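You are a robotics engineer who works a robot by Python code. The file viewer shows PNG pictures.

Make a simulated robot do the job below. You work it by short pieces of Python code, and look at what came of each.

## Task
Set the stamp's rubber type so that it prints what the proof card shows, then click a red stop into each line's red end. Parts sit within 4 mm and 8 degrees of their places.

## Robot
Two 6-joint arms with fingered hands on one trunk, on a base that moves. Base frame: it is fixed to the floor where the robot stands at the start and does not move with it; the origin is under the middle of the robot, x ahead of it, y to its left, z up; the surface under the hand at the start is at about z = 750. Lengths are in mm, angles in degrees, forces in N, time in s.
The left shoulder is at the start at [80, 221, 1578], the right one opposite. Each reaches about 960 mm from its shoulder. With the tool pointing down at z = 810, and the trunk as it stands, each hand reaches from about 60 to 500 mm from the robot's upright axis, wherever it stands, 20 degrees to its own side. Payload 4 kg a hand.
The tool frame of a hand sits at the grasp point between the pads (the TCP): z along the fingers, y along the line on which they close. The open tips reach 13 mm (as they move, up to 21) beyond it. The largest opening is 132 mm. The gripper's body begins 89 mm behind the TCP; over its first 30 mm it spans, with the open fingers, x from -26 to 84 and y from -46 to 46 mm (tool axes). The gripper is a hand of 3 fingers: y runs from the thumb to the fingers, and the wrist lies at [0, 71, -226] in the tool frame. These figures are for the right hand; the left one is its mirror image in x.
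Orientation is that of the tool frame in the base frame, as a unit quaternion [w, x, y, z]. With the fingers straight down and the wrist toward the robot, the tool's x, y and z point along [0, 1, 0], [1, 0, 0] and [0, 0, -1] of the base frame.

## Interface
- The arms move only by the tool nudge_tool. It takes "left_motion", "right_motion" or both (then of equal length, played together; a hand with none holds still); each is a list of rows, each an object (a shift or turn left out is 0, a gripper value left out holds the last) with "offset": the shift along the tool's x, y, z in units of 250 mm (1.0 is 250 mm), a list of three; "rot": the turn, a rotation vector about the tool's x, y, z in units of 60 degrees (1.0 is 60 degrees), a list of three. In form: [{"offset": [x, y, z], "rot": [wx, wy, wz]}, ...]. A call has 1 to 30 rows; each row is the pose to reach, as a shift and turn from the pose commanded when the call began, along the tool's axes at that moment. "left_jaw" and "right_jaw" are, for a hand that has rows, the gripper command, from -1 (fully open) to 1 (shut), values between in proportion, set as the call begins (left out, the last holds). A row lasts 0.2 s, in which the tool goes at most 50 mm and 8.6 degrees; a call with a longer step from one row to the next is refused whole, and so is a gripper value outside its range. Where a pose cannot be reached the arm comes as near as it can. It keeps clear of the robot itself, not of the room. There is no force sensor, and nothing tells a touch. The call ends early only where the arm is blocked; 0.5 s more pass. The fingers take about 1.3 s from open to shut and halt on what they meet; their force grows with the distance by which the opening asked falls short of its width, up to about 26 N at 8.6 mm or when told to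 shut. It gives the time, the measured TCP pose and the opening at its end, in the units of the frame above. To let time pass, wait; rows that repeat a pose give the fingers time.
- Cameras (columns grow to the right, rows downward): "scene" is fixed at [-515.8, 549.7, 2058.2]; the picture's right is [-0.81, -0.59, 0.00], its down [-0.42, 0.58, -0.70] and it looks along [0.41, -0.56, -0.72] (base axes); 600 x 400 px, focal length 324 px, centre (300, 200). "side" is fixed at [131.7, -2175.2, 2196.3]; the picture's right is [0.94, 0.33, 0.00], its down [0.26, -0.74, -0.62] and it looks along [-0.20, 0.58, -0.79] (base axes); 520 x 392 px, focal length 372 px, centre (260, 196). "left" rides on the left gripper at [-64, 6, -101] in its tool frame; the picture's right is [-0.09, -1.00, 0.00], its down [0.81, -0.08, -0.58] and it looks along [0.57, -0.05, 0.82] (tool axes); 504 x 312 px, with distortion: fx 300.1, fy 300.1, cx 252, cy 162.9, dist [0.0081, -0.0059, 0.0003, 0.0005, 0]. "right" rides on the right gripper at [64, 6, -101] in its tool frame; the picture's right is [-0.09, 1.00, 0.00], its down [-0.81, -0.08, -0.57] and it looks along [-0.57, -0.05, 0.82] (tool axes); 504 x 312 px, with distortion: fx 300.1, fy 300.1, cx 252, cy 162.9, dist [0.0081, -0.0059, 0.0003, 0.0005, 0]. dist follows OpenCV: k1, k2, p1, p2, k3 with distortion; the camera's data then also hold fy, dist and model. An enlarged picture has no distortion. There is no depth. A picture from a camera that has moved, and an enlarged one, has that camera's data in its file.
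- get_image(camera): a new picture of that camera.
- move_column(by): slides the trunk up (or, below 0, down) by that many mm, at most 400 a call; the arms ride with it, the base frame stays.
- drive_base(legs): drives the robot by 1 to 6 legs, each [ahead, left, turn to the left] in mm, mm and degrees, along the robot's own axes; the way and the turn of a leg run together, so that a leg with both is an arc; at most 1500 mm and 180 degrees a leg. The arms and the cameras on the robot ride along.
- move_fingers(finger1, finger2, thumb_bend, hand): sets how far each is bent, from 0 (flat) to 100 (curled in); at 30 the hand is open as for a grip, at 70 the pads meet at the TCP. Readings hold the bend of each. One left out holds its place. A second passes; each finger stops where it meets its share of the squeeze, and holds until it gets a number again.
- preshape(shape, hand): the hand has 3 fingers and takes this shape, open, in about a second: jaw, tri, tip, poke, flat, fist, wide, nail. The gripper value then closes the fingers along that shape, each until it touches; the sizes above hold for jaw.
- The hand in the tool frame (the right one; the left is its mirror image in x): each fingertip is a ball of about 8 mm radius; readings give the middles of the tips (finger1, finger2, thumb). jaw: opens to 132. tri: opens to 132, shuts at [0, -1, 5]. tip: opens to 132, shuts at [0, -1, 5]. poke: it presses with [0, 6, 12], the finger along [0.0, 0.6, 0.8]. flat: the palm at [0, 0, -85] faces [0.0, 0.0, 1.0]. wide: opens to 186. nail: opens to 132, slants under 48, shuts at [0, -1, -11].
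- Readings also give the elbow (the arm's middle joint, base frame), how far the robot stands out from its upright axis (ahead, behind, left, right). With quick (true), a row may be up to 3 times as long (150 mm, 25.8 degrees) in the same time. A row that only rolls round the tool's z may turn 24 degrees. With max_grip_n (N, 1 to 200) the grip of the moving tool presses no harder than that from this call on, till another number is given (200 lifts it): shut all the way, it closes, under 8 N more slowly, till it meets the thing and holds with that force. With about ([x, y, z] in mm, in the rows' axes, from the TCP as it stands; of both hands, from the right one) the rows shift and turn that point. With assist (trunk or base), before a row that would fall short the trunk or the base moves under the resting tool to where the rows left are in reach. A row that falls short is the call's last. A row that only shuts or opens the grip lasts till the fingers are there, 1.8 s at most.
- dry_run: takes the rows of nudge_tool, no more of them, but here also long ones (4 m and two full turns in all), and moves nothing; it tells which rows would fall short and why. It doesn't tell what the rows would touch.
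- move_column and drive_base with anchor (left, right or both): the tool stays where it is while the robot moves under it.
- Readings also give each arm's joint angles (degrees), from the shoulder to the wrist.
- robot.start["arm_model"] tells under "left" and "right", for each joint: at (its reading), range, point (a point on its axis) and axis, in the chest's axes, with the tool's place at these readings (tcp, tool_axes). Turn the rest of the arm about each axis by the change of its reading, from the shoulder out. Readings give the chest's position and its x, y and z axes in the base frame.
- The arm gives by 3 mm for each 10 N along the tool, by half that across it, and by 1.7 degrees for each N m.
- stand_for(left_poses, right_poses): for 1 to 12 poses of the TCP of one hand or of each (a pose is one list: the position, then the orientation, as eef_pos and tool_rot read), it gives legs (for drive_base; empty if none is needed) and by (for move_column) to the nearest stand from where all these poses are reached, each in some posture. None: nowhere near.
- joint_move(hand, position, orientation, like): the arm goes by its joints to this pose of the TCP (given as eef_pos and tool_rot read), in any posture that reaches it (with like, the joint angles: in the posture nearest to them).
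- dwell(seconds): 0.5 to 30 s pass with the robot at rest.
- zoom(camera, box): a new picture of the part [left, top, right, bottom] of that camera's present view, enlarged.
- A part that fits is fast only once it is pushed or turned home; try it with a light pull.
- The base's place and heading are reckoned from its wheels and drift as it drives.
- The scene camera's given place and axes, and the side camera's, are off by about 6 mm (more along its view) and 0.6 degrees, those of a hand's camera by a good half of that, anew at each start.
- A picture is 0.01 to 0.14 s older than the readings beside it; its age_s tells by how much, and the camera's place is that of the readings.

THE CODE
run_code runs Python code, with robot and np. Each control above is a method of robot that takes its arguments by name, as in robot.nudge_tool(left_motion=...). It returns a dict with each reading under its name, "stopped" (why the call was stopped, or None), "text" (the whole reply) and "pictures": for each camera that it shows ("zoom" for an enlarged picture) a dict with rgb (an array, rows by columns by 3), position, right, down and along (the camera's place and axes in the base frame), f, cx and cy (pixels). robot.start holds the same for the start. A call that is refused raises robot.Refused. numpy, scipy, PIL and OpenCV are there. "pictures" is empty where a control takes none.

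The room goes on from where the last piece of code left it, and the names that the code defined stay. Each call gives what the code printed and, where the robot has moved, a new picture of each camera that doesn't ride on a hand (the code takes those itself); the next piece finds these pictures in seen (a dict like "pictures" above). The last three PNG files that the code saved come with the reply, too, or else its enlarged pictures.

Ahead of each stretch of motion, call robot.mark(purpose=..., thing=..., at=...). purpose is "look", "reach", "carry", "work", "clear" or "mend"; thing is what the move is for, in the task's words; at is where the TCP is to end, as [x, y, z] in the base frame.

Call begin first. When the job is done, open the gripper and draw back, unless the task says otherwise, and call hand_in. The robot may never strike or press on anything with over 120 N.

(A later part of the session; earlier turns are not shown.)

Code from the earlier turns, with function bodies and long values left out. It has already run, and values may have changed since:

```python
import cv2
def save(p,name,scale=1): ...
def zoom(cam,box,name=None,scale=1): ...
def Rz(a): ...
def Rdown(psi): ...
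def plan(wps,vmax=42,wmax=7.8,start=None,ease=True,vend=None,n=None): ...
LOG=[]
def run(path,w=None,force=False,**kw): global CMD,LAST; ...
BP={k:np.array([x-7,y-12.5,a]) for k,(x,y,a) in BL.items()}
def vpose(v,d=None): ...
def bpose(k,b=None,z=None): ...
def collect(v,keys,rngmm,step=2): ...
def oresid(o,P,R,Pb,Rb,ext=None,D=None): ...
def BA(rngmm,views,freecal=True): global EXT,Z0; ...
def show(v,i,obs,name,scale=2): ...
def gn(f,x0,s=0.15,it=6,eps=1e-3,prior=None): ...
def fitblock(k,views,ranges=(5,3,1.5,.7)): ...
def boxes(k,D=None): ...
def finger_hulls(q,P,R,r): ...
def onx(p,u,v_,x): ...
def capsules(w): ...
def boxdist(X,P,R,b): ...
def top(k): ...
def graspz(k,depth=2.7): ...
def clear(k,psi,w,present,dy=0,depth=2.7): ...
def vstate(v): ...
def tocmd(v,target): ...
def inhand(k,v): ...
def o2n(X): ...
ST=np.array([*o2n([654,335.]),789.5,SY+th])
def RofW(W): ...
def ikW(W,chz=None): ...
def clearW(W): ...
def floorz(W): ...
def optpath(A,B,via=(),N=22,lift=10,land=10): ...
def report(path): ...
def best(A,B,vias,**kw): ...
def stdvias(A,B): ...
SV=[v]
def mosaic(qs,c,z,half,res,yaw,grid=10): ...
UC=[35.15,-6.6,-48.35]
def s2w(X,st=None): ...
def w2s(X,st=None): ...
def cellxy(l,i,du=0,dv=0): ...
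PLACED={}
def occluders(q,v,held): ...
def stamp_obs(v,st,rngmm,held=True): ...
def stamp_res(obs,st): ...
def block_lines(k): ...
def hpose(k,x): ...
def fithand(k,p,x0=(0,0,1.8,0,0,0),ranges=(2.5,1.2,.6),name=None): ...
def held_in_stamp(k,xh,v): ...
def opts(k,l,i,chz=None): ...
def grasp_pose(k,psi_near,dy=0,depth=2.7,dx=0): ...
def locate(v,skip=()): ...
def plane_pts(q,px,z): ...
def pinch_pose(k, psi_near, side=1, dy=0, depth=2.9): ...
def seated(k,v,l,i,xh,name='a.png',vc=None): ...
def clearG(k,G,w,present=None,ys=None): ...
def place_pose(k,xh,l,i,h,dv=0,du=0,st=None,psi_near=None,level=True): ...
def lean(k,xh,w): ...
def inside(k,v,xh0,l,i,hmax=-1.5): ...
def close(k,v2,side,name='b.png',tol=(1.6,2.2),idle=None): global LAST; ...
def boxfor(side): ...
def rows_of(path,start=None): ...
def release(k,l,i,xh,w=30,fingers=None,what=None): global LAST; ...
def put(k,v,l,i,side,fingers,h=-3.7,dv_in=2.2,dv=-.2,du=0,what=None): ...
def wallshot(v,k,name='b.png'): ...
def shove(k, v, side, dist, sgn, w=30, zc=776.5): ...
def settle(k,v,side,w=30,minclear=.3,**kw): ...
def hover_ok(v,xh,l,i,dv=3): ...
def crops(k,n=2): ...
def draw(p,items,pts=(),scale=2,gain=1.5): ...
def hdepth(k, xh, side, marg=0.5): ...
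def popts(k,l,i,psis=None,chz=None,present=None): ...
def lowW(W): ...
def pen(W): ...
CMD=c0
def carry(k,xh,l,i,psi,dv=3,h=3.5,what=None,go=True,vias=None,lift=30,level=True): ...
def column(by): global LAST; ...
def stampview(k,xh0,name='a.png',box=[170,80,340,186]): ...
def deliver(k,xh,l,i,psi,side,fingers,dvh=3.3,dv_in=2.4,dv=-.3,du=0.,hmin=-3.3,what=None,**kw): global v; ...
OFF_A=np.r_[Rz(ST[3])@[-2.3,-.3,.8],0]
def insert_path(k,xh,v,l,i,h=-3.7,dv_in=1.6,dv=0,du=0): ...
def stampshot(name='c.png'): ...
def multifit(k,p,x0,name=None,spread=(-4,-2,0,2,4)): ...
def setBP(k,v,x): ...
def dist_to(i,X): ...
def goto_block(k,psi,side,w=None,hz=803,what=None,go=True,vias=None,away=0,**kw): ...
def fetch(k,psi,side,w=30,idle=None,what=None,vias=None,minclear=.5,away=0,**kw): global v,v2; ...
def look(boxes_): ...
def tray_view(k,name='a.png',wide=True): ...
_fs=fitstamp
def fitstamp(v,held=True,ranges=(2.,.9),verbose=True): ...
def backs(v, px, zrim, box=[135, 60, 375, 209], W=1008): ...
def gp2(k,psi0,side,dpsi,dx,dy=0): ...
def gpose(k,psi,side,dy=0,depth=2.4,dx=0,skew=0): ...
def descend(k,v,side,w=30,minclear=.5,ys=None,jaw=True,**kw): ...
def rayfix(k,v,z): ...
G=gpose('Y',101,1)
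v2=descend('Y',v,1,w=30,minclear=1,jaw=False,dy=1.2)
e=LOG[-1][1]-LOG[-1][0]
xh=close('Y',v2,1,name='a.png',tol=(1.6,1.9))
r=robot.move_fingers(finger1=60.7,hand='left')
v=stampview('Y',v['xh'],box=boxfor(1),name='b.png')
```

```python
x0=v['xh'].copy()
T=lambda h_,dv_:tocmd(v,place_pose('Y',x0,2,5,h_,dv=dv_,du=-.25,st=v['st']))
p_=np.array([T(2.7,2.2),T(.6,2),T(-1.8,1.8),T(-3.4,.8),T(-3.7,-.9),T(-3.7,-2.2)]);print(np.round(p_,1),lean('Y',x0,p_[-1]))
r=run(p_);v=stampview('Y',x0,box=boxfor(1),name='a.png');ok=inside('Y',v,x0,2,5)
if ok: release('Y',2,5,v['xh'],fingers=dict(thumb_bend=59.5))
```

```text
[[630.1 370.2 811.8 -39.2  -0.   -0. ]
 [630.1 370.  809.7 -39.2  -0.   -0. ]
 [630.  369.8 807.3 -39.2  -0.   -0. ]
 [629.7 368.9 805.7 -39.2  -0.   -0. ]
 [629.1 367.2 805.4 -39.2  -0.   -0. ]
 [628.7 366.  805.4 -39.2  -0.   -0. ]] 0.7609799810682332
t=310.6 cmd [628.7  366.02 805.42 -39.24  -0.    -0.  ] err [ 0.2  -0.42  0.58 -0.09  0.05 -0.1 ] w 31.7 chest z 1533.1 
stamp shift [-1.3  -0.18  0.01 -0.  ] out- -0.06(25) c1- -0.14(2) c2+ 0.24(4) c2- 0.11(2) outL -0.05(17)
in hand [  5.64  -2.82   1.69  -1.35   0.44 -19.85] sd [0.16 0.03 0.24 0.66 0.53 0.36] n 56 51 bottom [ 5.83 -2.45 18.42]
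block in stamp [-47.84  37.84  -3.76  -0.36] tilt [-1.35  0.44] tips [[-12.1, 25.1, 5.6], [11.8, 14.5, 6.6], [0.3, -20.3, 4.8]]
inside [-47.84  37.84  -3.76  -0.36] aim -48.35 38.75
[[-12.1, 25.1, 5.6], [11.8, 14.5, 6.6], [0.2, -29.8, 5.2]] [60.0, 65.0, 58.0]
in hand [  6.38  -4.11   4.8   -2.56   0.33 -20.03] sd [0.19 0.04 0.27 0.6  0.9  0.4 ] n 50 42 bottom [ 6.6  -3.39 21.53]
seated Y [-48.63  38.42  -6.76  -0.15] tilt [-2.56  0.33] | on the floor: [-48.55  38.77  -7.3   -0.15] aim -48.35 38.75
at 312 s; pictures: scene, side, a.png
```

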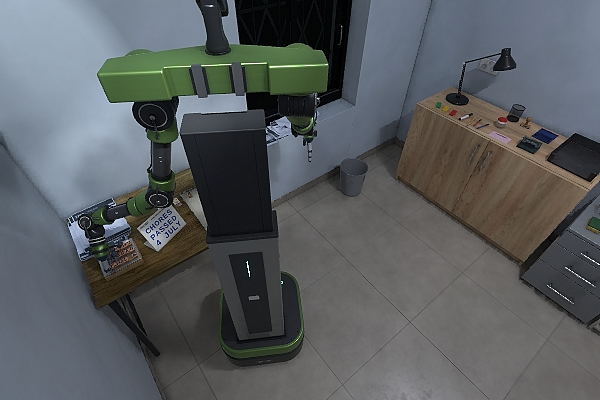

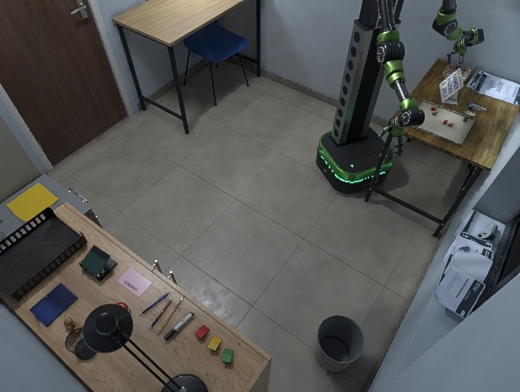

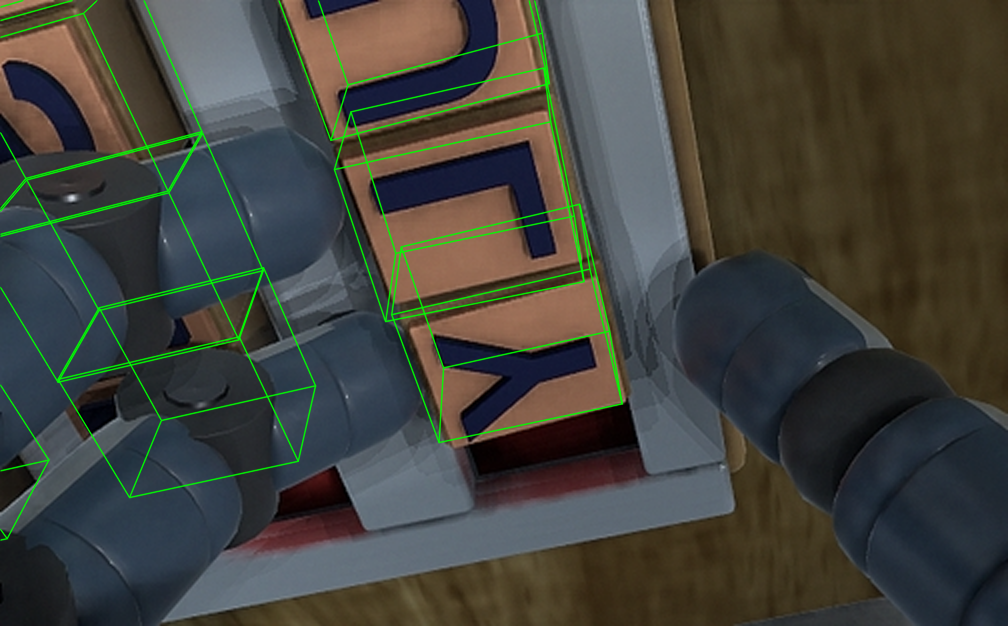

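```python
PLACED['L']=np.array([-48.7,18.2,-7.3,0]);PLACED['Y']=np.array([-48.6,38.2,-7.3,0])
print(boxes('r1'),top('r1'),block_lines('r1'))
for k,l in (('r2',0),('r1',1),('r3',2)): popts(k,l,6)
for l in range(3):
    xx=np.array([6.1,0,2.4,0,0,-18.7]);Pp=place_pose('r1',xx,l,6,-3.5,psi_near=-38)
    Pr=Pp+np.r_[Rz(ST[3])@[-20.5,26,4],0,0,0];W=np.array([Pp,Pp+[0,0,27,0,0,0],Pr]);print(l,Pp,ikW(W).round(),clearW(W))
```

```text
[(np.float64(11.501293124809873), np.float64(9.136509995311222), 0, np.float64(15.857976260196951))] 15.857976260196951 [((np.float64(-11.501293124809873), np.float64(-9.136509995311222), 0.15), (np.float64(11.501293124809873), np.float64(-9.136509995311222), 0.15), 'sil'), ((np.float64(-11.501293124809873), np.float64(-9.136509995311222), 1), (np.float64(-11.501293124809873), np.float64(-9.136509995311222), np.float64(15.857976260196951)), 'sil'), ((np.float64(11.501293124809873), np.float64(-9.136509995311222), 1), (np.float64(11.501293124809873), np.float64(-9.136509995311222), np.float64(15.857976260196951)), 'sil'), ((np.float64(-11.501293124809873), np.float64(9.136509995311222), np.float64(15.857976260196951)), (np.float64(11.501293124809873), np.float64(9.136509995311222), np.float64(15.857976260196951)), 'sil'), ((np.float64(-11.501293124809873), np.float64(-9.136509995311222), np.float64(15.857976260196951)), (np.float64(-11.501293124809873), np.float64(9.136509995311222), np.float64(15.857976260196951)), 'sil'), ((np.float64(11.501293124809873), np.float64(-9.136509995311222), np.float64(15.857976260196951)), (np.float64(11.501293124809873), np.float64(9.136509995311222), np.float64(15.857976260196951)), 'sil'), ((np.float64(-11.501293124809873), np.float64(-9.136509995311222), np.float64(15.857976260196951)), (np.float64(11.501293124809873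), np.float64(-9.136509995311222), np.float64(15.857976260196951)), 'lum')]
r2  1 pick   -2 q6 -103/-107 q7 34 slack 118 (5.9, 'F') | place  -38 q1 82 q6 -84/-89 card 83 wall 73
r2  0 pick   17 q6 -97/-101 q7 46 slack 127 (13.5, 'wall') | place  -19 q1 84 q6 -89/-96 card 92 wall 45
r2 -1 pick   35 q6 -89/-92 q7 58 slack 137 (6.8, 'wall') | place   -0 q1 86 q6 -86/-100 card 109 wall 16
r2  1 pick  178 q6 -52/-56 q7 -97 slack 161 (24.9, 'wall') | place  142 q1 99 q6 -73/-77 card 131 wall 10
r2  0 pick -163 q6 -67/-71 q7 -81 slack 151 (16.0, 'F') | place  161 q1 99 q6 -62/-67 card 125 wall 31
r2 -1 pick -145 q6 -80/-83 q7 -69 slack 140 (3.3, 'F') | place  180 q1 97 q6 -50/-55 card 121 wall 41
r1  1 pick   53 q6 -73/-77 q7 77 slack 83 (1.1, '7') | place  -38 q1 86 q6 -84/-89 card 100 wall 71
r1  0 pick   72 q6 -61/-65 q7 92 slack 98 (10.3, '7') | place  -19 q1 88 q6 -91/-96 card 94 wall 43
r1 -1 pick   90 q6 -48/-52 q7 111 slack 111 (14.7, '7') | place   -0 q1 90 q6 -95/-102 card 97 wall 14
r1  1 pick -127 q6 -88/-92 q7 -58 slack 72 (17.5, '7') | place  142 q1 104 q6 -77/-81 card 134 wall 8
r1  0 pick -108 q6 -95/-100 q7 -45 slack 57 (5.3, '7') | place  161 q1 104 q6 -66/-70 card 131 wall 29
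r1 -1 pick  -90 q6 -100/-106 q7 -31 slack 45 (-5.3, '7') | place  180 q1 102 q6 -54/-58 card 125 wall 39
r3  1 pick  -19 q6 -98/-103 q7 44 slack 96 (-4.1, 'wall') | place  -38 q1 91 q6 -83/-87 card 117 wall 69
r3  0 pick    0 q6 -90/-95 q7 57 slack 108 (-3.6, 'wall') | place  -19 q1 92 q6 -91/-96 card 111 wall 41
r3 -1 pick   19 q6 -81/-84 q7 69 slack 121 (-3.3, 'wall') | place   -0 q1 94 q6 -96/-102 card 114 wall 12
r3  1 pick  161 q6 -62/-65 q7 -90 slack 136 (-3.7, 'wall') | place  142 q1 110 q6 -81/-85 card 150 wall 6
r3  0 pick -180 q6 -75/-78 q7 -76 slack 124 (-4.8, 'wall') | place  161 q1 110 q6 -70/-74 card 148 wall 27
r3 -1 pick -161 q6 -86/-90 q7 -63 slack 110 (-2.9, 'wall') | place  180 q1 108 q6 -58/-62 card 142 wall 37
0 [714.07 359.56 805.36 -37.78   0.    -0.  ] [[ 82.  22.  45. -38. -84. -61.  30.]
 [ 82.  19.  55. -37. -89. -65.  49.]
 [ 86.  23.  43. -39. -82. -64.  27.]] (array([ 82.56,  92.16, 114.68]), array([73.37, 73.37, 46.44]))
1 [674.62 373.21 805.36 -37.78   0.    -0.  ] [[ 86.  16.  54. -39. -84. -66.  46.]
 [ 86.  14.  62. -38. -89. -69.  66.]
 [ 90.  18.  51. -40. -81. -69.  42.]] (array([ 99.69,  99.64, 131.81]), array([71.42, 71.42, 44.49]))
2 [635.16 386.86 805.36 -37.78   0.    -0.  ] [[ 91.  12.  60. -40. -83. -70.  61.]
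 [ 91.  10.  67. -39. -87. -74.  81.]
 [ 95.  14.  57. -40. -80. -73.  55.]] (array([116.82, 116.77, 148.94]), array([69.47, 69.47, 42.54]))
at 312 s; pictures: none, as the robot has not moved
```

```python
goto_block('r2',-2,1,away=0.7,what='red stop in the tray')
v=tray_view('r2');print(v['ok'],v['n'],BP['r2'])
G=gpose('r2',-2,1);print(G,clearG('r2',G,30),clearG('r2',G,30,ys=[30,None,None]))
stampshot()
```

```text
costs [np.float64(3.1), np.float64(8.6)]
n=20 q1 12..89 q5 39 q6 -111.2..-84 q7 81 slack 75 step 16 card 23 wall 93 zmax 850 tilt 16 low -0
t=316.6 cmd [ 527.73 -113.91  803.     -1.92    0.      0.  ] err [-0.23 -2.59  0.8   0.3  -0.08  0.08] w 38.7 chest z 1532.9 
r2 57 [-0.4 -0.4  1. ]; F 44 [-3.  -0.5 -0. ]; located [-0.01 -0.02 -0.02  0.    0.01 -0.06] sd [0.06 0.09 0.18] n 88 84 ['F', 'r2']
r2 edges 56 moved [-0.37 -0.45  0.96] at [ 527.17 -108.25   17.74]
True 56 [ 527.17 -108.24   17.73]
[ 527.47 -114.35  776.03   -0.97    0.      0.  ] [(7.2, 'F', 7.8), (25.0, 'wall', 3.9), (25.6, 'F', 4.6)] [(9.3, 'F', 12.9), (25.0, 'wall', 3.9), (25.6, 'F', 4.6)]
at 317 s; pictures: scene, side, a.png, c.png
```

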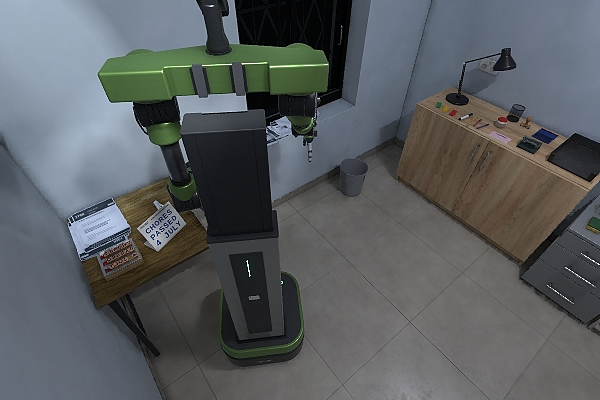

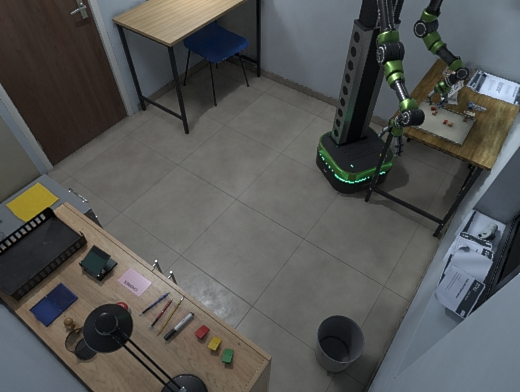

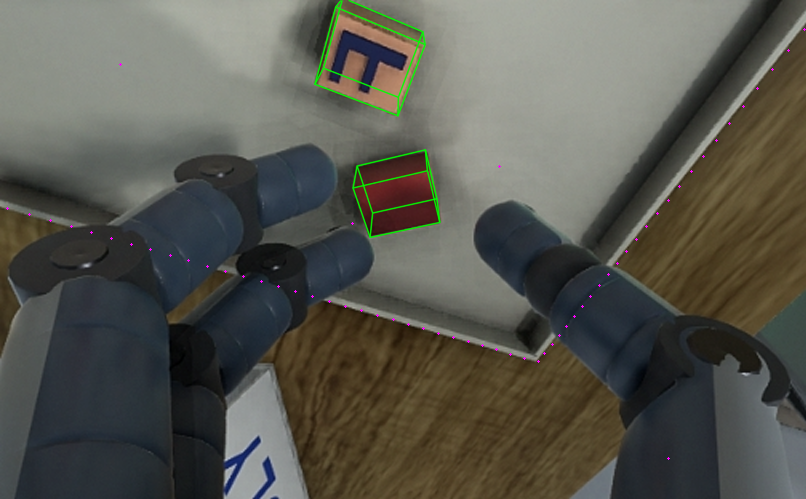

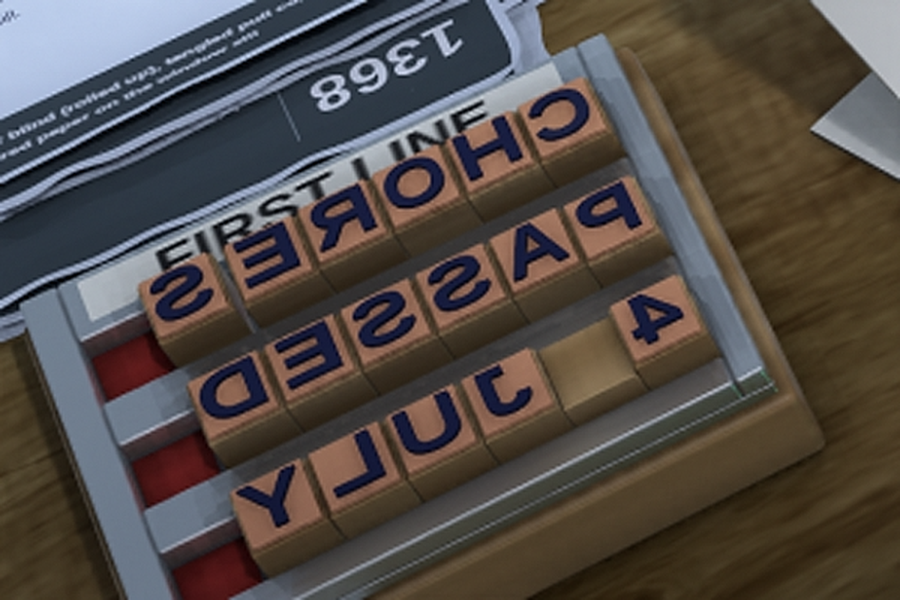

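```python
v2=descend('r2',v,1,w=30,minclear=1)
e=LOG[-1][1]-LOG[-1][0];assert e[2]<2.4,e
xh=close('r2',v2,1,name='b.png',idle=56);print(xh)
```

```text
clearance [(7.2, 'F', 7.8), (25.0, 'wall', 3.9), (25.6, 'F', 4.6)]
t=318.0 cmd [ 528.54 -112.34  775.98   -1.19    0.      0.  ] err [-0.54 -0.86  0.22 -0.11  0.08  0.08] w 29.7 chest z 1532.9 
in hand [  5.12  -0.47   2.2   -1.73   1.18 -17.54] sd [0.1  0.03 0.17 0.36 0.18 0.25] n 119 105 bottom [ 5.52 -0.05 18.04]
before closing [  5.18  -0.47   2.28  -1.73   1.18 -17.54] want [ 6.1 -0.4  2.4]
[[-11.7, 30.3, 5.2], [12.2, 19.3, 6.4], [0.6, -17.0, 5.3]] [57.0, 63.0, 66.0]
in hand [  5.33   0.52   2.45  -1.05   0.97 -18.71] sd [0.1  0.03 0.16 0.38 0.18 0.26] n 114 101 bottom [ 5.64  0.77 18.3 ]
[  5.26   0.53   2.35  -1.05   0.97 -18.71]
at 319 s; pictures: scene, side, a.png, b.png
```

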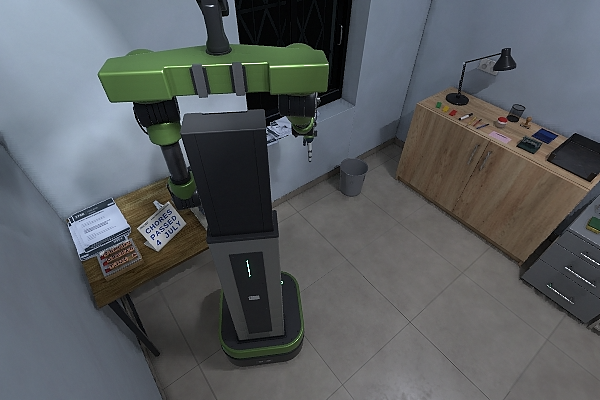

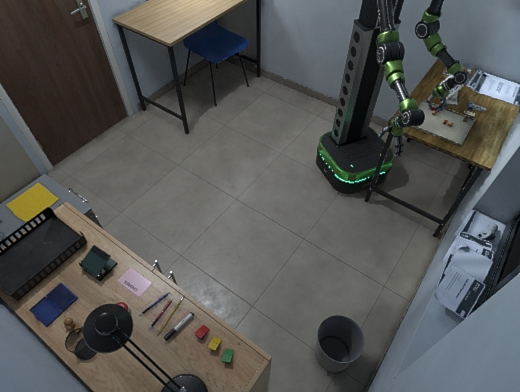

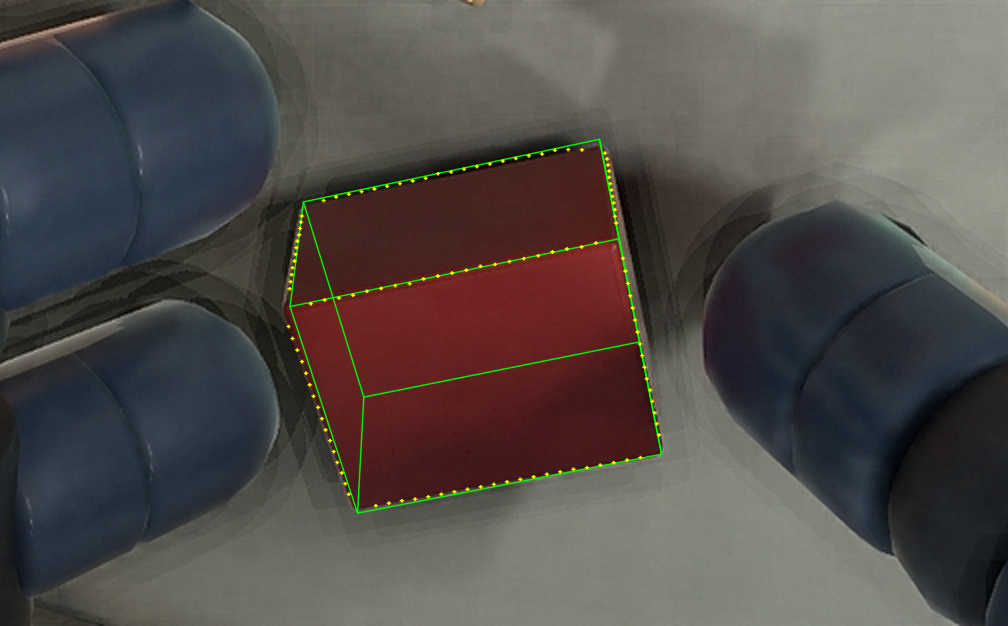

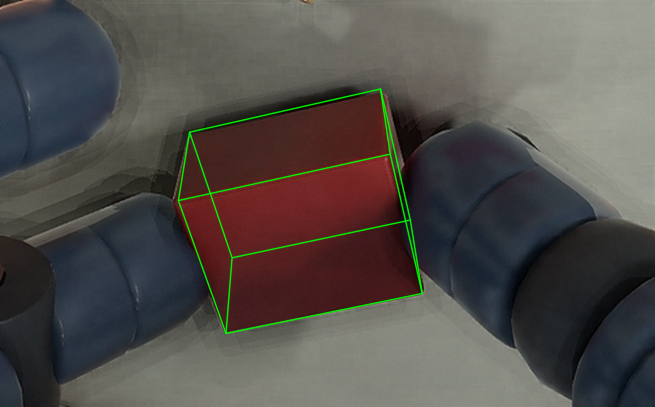

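```python
xh[3:5]=0;xh[5]=-19.3
OFF=OFF_A+np.r_[Rz(ST[3])[:2,0]*-.3+Rz(ST[3])[:2,1]*1.0,0,0]
r=carry('r2',xh,0,6,-38,dv=2.8,h=4,what='red stop to the red end of line 1')
v=stampview('r2',xh,box=boxfor(1),name='b.png');print('h',hdepth('r2',v['xh'],1),hover_ok(v,xh,0,6,2.8),v['st'],held_in_stamp('r2',xh,v))
```

```text
costs [np.float64(3.7), np.float64(9.6)]
n=21 q1 12..84 q5 38 q6 -111.3..-85 q7 81 slack 35 step 16 card 19 wall 69 zmax 862 tilt 16 low -0
t=323.8 cmd [712.82 364.74 813.61 -38.38   0.    -0.  ] err [ 0.98 -1.04  0.09  0.18  0.31 -0.11] w 33.7 chest z 1533.0 
stamp shift [-1.17 -0.09  0.01 -0.01] c1+ 0.14(6) tR -0.64(4) out+ -0.11(8) lab+ -0.11(7) out- -0.11(5) outL 0.21(13) c1- -0.03(2) c2+ 0.09(3) c2- -0.16(2)
in hand [  4.61   1.04   1.65   0.6   -0.66 -19.88] sd [0.09 0.03 0.15 0.33 0.18 0.24] n 106 101 bottom [ 4.4  0.9 17.5]
block in stamp [35.   61.5   3.98  0.77] tilt [ 0.6  -0.66] tips [[-11.9, 30.2, 4.5], [12.2, 19.3, 6.4], [0.6, -17.0, 5.3]]
hover ok
h -3.6504246638562297 True [664.07 320.13 790.62 -19.09] [34.8  61.99  3.98  0.19]
at 324 s; pictures: scene, side, b.png
```

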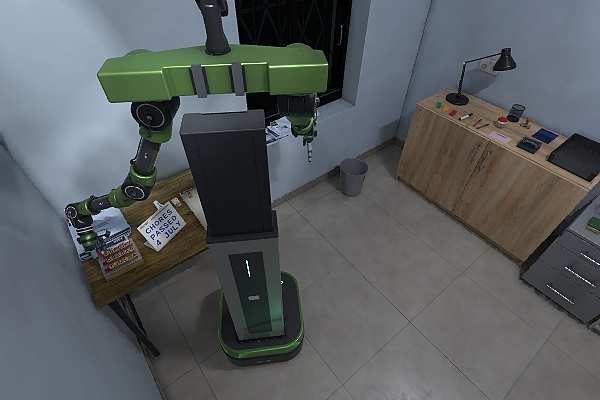

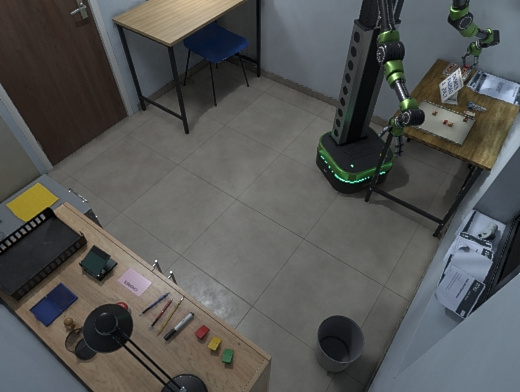

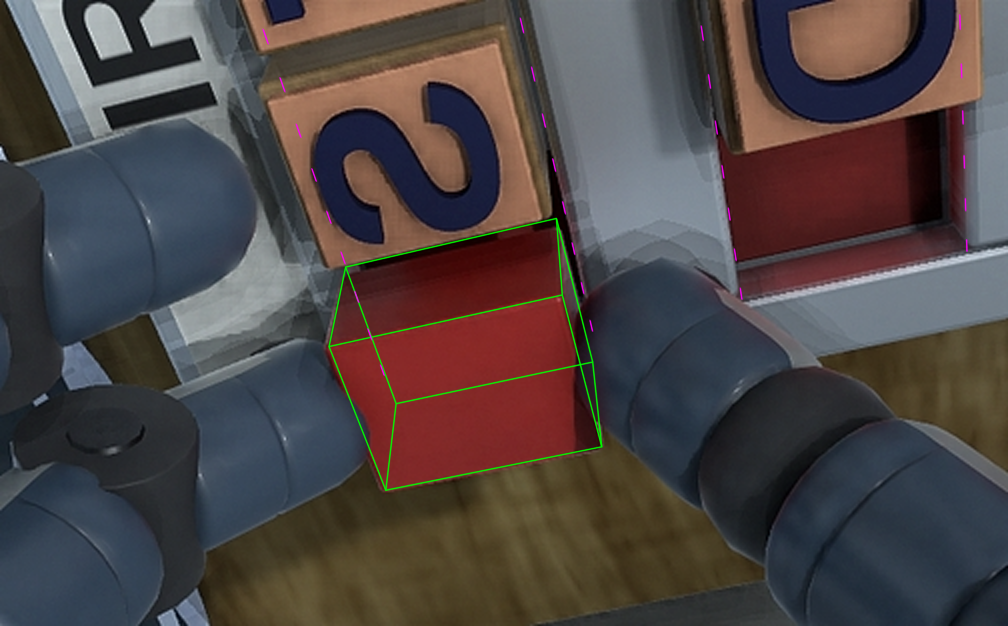

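```python
print(backs(v,[(742,301),(968,253)],0),backs(v,[(330,268),(542,218)],11.3),backs(v,[(745,153),(980,98)],11.3))
z=zoom('left',[270,70,390,144]);save(z,'a.png',1.8)
print(v['b'],v['xh'])
```

```text
[[  5.75  69.1    0.  ]
 [-19.05  69.12   0.  ]] [[46.3  48.6  11.3 ]
 [24.58 48.39 11.3 ]] [[  4.51  46.46  11.3 ]
 [-17.22  46.33  11.3 ]]
[35.   61.5   3.98  0.77] [  5.07   1.     2.35   0.6   -0.66 -19.88]
at 324 s; pictures: a.png
```

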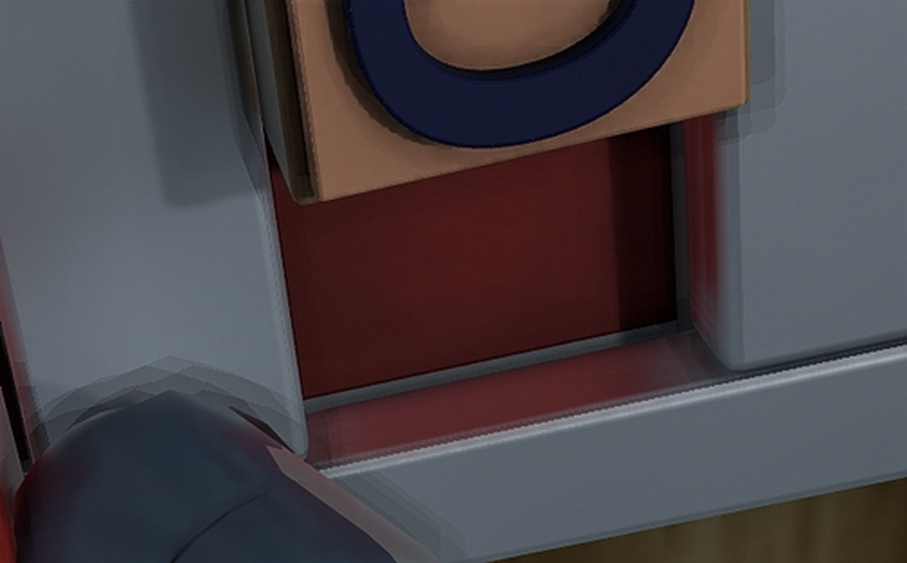

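```python
x0=v['xh'].copy()
T=lambda h_,dv_:tocmd(v,place_pose('r2',x0,0,6,h_,dv=dv_,du=0,st=v['st']))
p_=np.array([T(3.2,-.2),T(2.2,-1.5),T(.8,-1.6),T(-1.2,-1.5),T(-2.9,-1.2),T(-3.3,-1.0)]);print(np.round(p_,1),lean('r2',x0,p_[-1]))
r=run(p_);v=stampview('r2',x0,box=boxfor(1),name='a.png');ok=inside('r2',v,x0,0,6)
```

```text
[[712.  362.5 812.8 -39.2   0.   -0. ]
 [711.6 361.2 811.8 -39.2   0.   -0. ]
 [711.6 361.2 810.4 -39.2   0.   -0. ]
 [711.6 361.2 808.4 -39.2   0.   -0. ]
 [711.7 361.5 806.7 -39.2   0.   -0. ]
 [711.8 361.7 806.3 -39.2   0.   -0. ]] 0.8879092037228525
t=325.4 cmd [711.78 361.72 806.32 -39.16   0.    -0.  ] err [-0.58 -0.52 -1.42 -0.02  0.2  -0.16] w 33.6 chest z 1533.0 
stamp shift [ 0.77  0.63  0.   -0.  ] outL 0.02(17) c1+ -0.43(2) lab- 0.42(2) out+ 0.72(3) lab+ -0.08(7) c1- 0.07(2) c2- 0.77(2)
in hand [  4.89   1.15   2.09   0.71   2.55 -19.64] sd [0.15 0.04 0.24 0.44 0.33 0.29] n 76 69 bottom [ 5.55  0.84 17.93]
block in stamp [32.18 59.14 -3.04 -0.5 ] tilt [0.71 2.55] tips [[-11.9, 30.2, 4.5], [12.2, 19.3, 6.4], [0.6, -17.0, 5.3]]
NOT SURE [32.18 59.14 -3.04 -0.5 ] aim 35.15 59.3
at 325 s; pictures: scene, side, a.png
```

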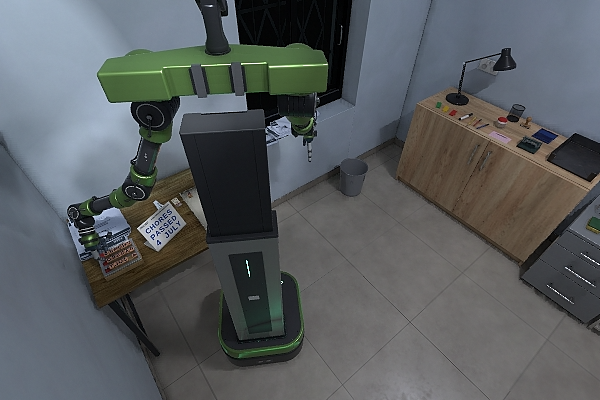

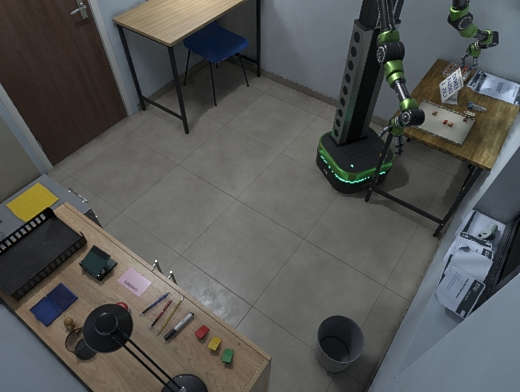

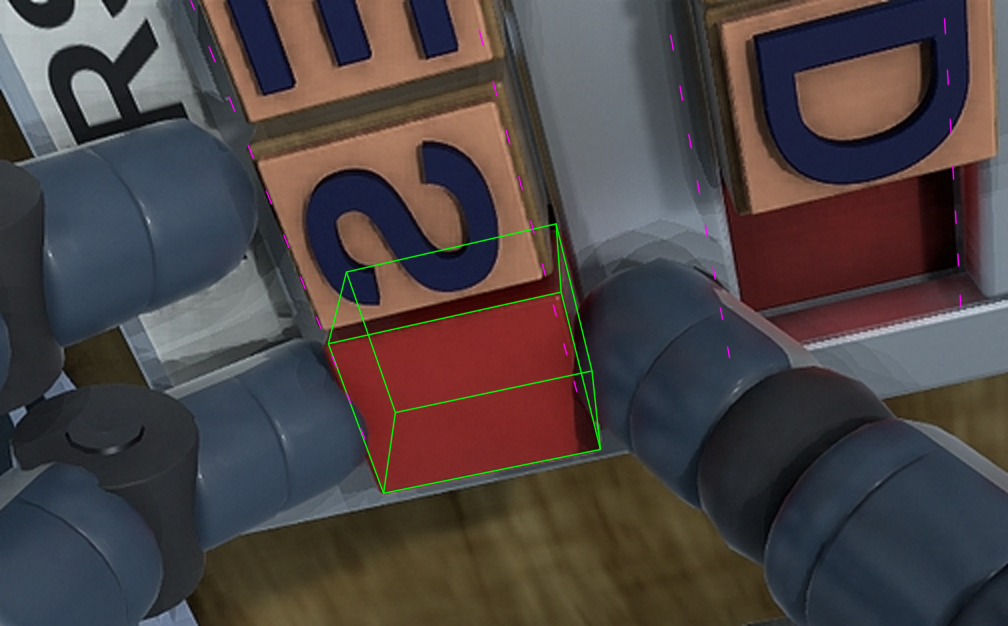

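```python
def fitstamp(v,held=True,ranges=(2.,.9),verbose=True):
    global ST
    S0=ST.copy();ST=S0+np.r_[Rz(S0[3])@[-1.4,.1,0],0]
    try: return _fs(v,held,(2.2,1.4,.9),verbose)
    finally: ST=S0
fitstamp(v);v['b']=held_in_stamp('r2',v['xh'],v);print(v['b'])
assert abs(v['b'][0]-UC[0])<1.3
release('r2',0,6,v['xh'],fingers=dict(thumb_bend=61),what='red stop in line 1')
```

```text
stamp shift [-0.17  0.58 -0.04 -0.01] outL -0.01(19) c1+ 0.06(3) lab- 0.66(6) out+ -0.29(7) lab+ -0.24(8) out- 0.17(1) c1- -0.01(2) c2+ 0.17(3) c2- 0.04(2)
[34.51 59.09 -2.99 -0.49]
[[-11.9, 30.2, 4.5], [12.2, 19.3, 6.4], [-0.3, -25.5, 5.4]] [56.0, 63.0, 61.0]
in hand [  5.08   0.65   6.07  -4.23   0.57 -17.52] sd [0.19 0.07 0.31 0.59 0.99 0.44] n 52 37 bottom [ 5.41  1.78 21.88]
seated r2 [35.31 58.35 -6.68 -2.6 ] tilt [-4.23  0.57] | on the floor: [35.42 58.73 -7.3  -2.6 ] aim 35.15 59.3
at 327 s; pictures: scene, side, a.png
```

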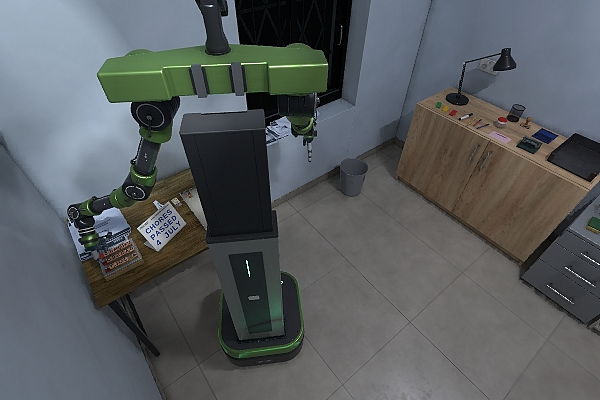

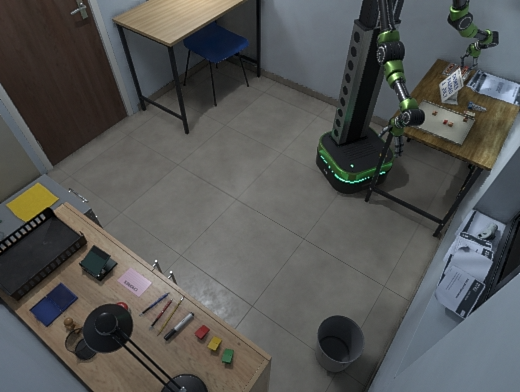

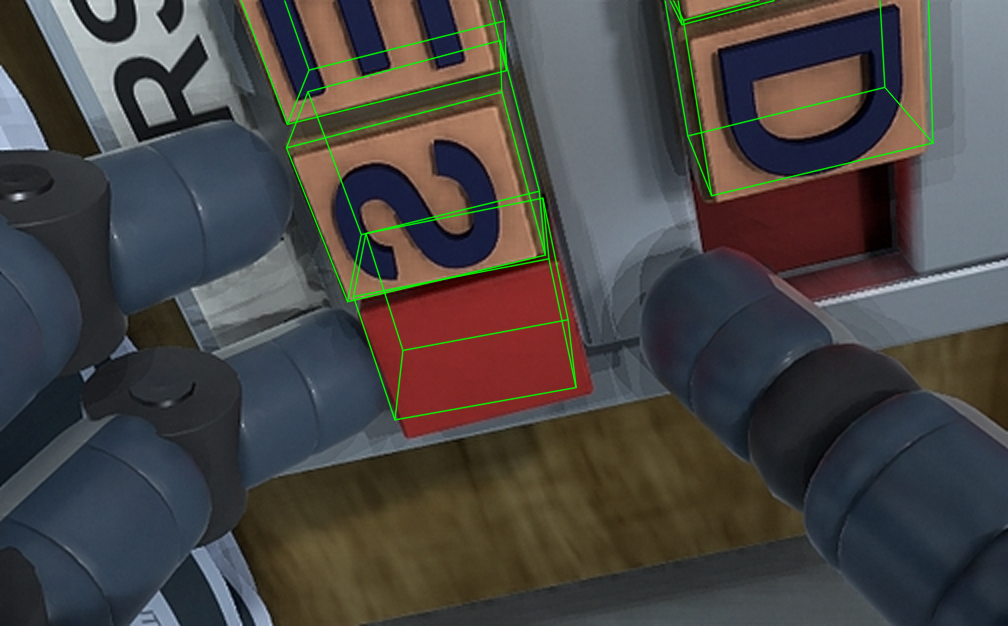

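```python
def tip_pose(v,tip,uvz):
    # command that puts a fingertip's middle at a point of the stamp frame
    ps=vstate(v)[3];return tocmd(v,np.r_[s2w(uvz,v['st'])-Rdown(ps)@np.array(tip),ps])
def press_path(v,l,over=5.5,away=1.0,topz=8.5,tip=None):
    tip=np.array(v['r']['left_fingertips'][0]) if tip is None else np.array(tip);tip[2]=.5*tip[2]+2.5
    U=np.r_[Rz(ST[3])[:,0],0,0,0];Z=np.array([0,0,1.,0,0,0])
    P1=tip_pose(v,tip,[UC[l],59.8,topz+8.3]);P1[4:]=0
    S1=CMD+U*away+Z*1.5;S2=CMD+U*away+Z*7;A=S2.copy();A[2]=P1[2]+7.5
    B=P1+Z*7;p_=np.r_[[S1,S2],plan([A,(A+B)/2+Z*1.5,B,P1+Z*2],start=S2,vmax=14),[P1-Z*over*.2,P1-Z*over*.6,P1-Z*over]]
    return p_,P1
v=SV[-1];V0=v;C0=CMD.copy()
p_,P1=press_path(v,0);print(np.round(p_,1),report(p_),P1)
zb=zoom('scene',[84,236,132,272]);save(zb,'c.png',1.5)
```

```text
[[712.7 361.4 807.8 -39.2   0.    0. ]
 [712.7 361.4 813.3 -39.2   0.    0. ]
 [712.7 361.4 818.4 -39.2   0.    0. ]
 [710.  369.2 821.2 -39.2   0.    0. ]
 [706.2 379.7 821.4 -39.2   0.    0. ]
 [702.7 389.6 820.9 -39.2   0.    0. ]
 [701.  394.5 818.1 -39.2   0.    0. ]
 [701.  394.5 814.6 -39.2   0.    0. ]
 [701.  394.5 811.5 -39.2   0.    0. ]
 [701.  394.5 809.3 -39.2   0.    0. ]
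 [701.  394.5 807.1 -39.2   0.    0. ]] n=11 q1 82..86 q5 39 q6 -86.0..-80 q7 67 slack 26 step 2 card 85 wall 45 zmax 821 tilt 0 [700.95 394.52 812.65 -39.16   0.     0.  ]
at 327 s; pictures: c.png
```

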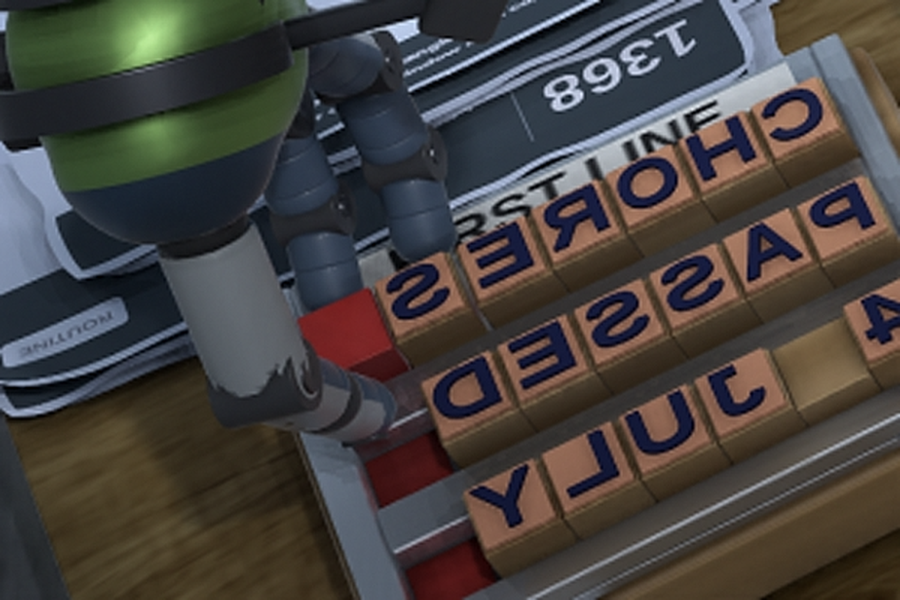

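```python
robot.mark(purpose='work',thing='red stop in line 1, pressed home',at=[float(x) for x in p_[-1][:3]])
r=run(p_[:-3])
z1=zoom('scene',[94,244,118,262]);save(z1,'a.png',1.5)
zl=zoom('left',[135,60,375,209]);save(zl,'b.png',1.8)
```

```text
t=328.7 cmd [700.95 394.52 814.65 -39.16   0.     0.  ] err [ 0.25  0.48 -0.15 -0.02  0.05 -0.1 ] w 41.3 chest z 1533.0
at 329 s; pictures: scene, side, a.png, b.png
```

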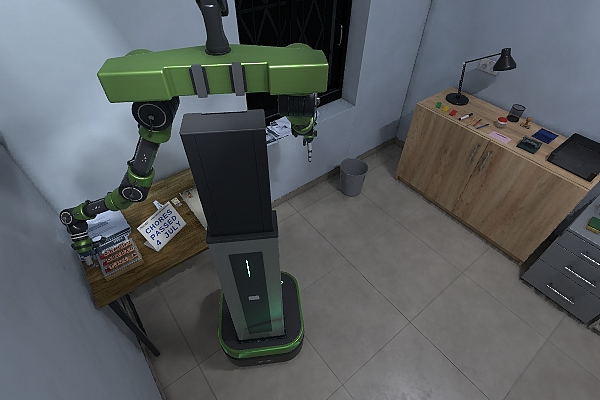

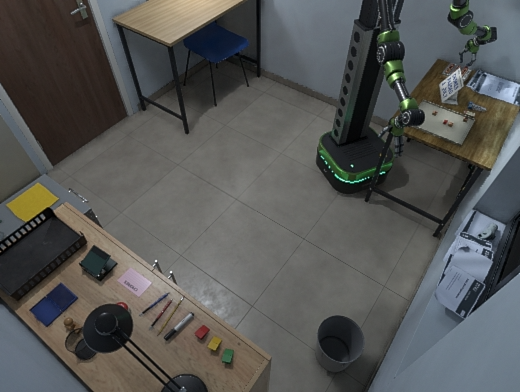

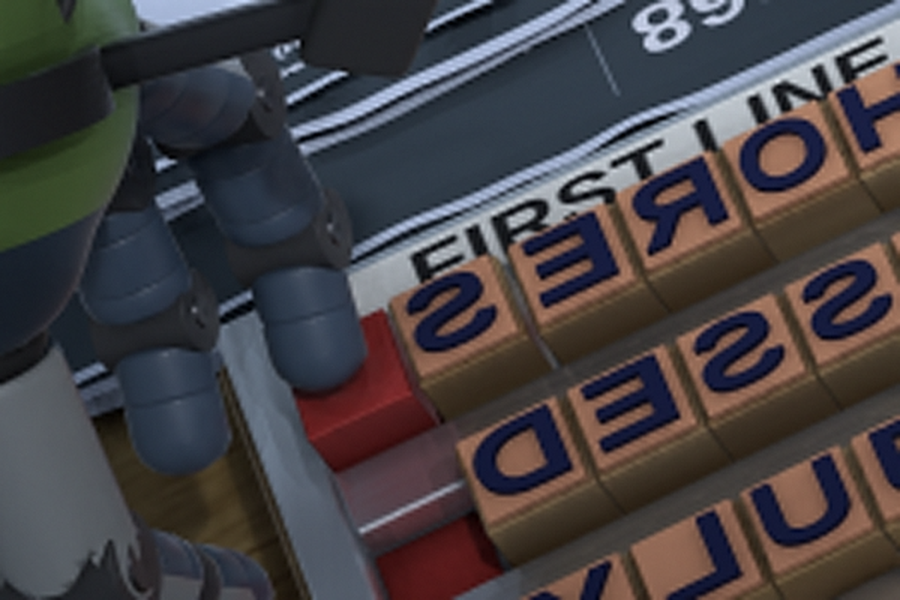

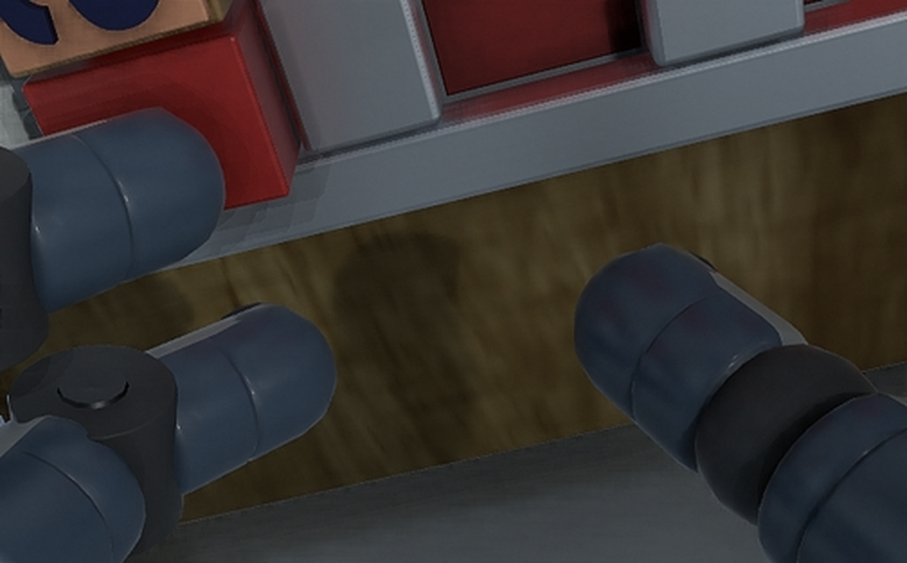

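```python
r=run(p_[-3:]);print(r['left_fingertips'],r['left_bend'])
z2=zoom('scene',[94,244,118,262]);save(z2,'a.png',1.5)
zl2=zoom('left',[135,60,375,209]);save(zl2,'b.png',1.8)
```

```text
t=329.8 cmd [700.95 394.52 807.15 -39.16   0.     0.  ] err [ 0.55 -1.12  6.05 -0.17 -0.52 -0.25] w 40.1 chest z 1532.3 
[[-11.6, 30.5, 3.6], [12.2, 19.3, 6.4], [0.0, -24.7, 4.0]] [57.0, 63.0, 61.0]
at 330 s; pictures: scene, side, a.png, b.png
```

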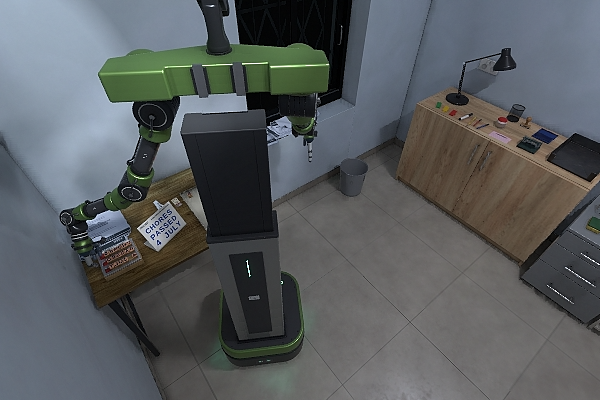

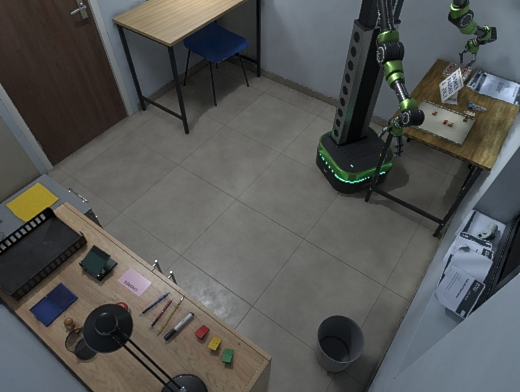

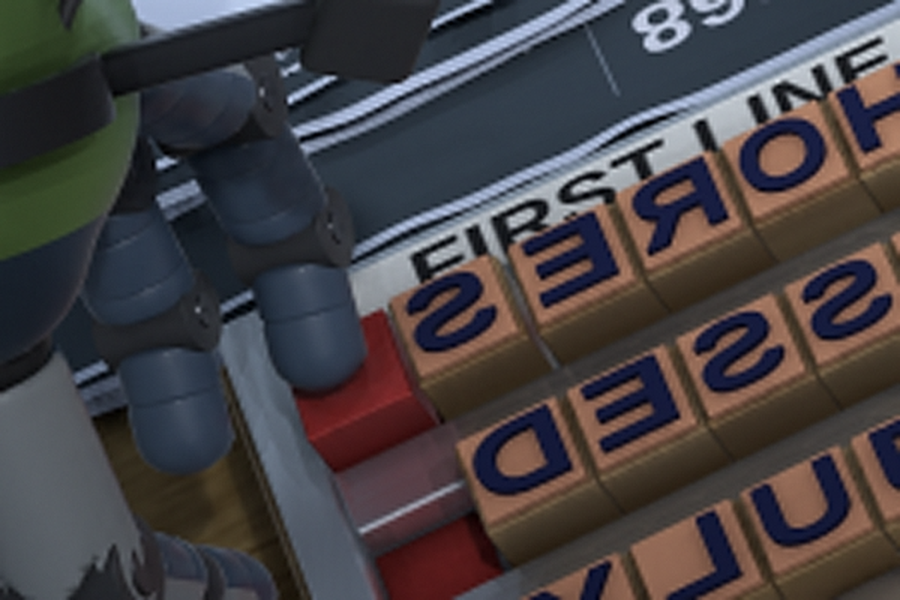

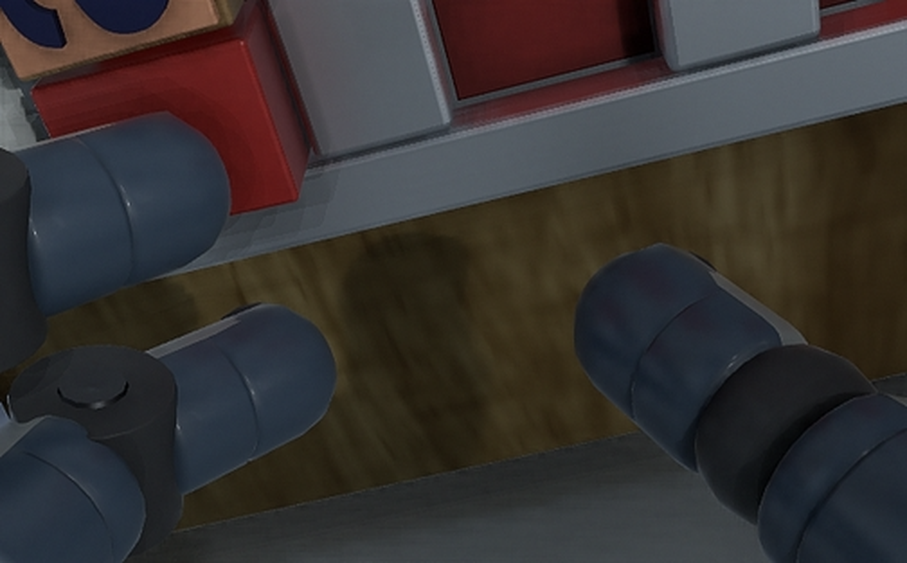

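```python
def crop(z,box0,box,S=40):
    # the part `box` of an enlarged scene picture
    im=z['rgb'];f=z['f']/324;x0=300-z['cx']/f;y0=200-z['cy']/f
    M=np.array([[f/S,0,(box[0]-x0)*f],[0,f/S,(box[1]-y0)*f]])
    return cv2.warpAffine(im,M,(int((box[2]-box[0])*S),int((box[3]-box[1])*S)),flags=cv2.WARP_INVERSE_MAP|cv2.INTER_CUBIC)
bx=[100,252,109,260]
im=np.hstack([crop(z,None,bx,45) for z in (zb,z1,z2)])
from PIL import Image
Image.fromarray(np.clip(im*1.5,0,255).astype(np.uint8)).save('a.png')
zl3=zoom('left',[160,40,260,120]);save(zl3,'b.png',2)
print(zl3['rgb'].shape,zl3['f'],zl3['cx'],zl3['cy'])
```

```text
(313, 504, 3) 1173.4 416.2 480.2
at 330 s; pictures: a.png, b.png
```

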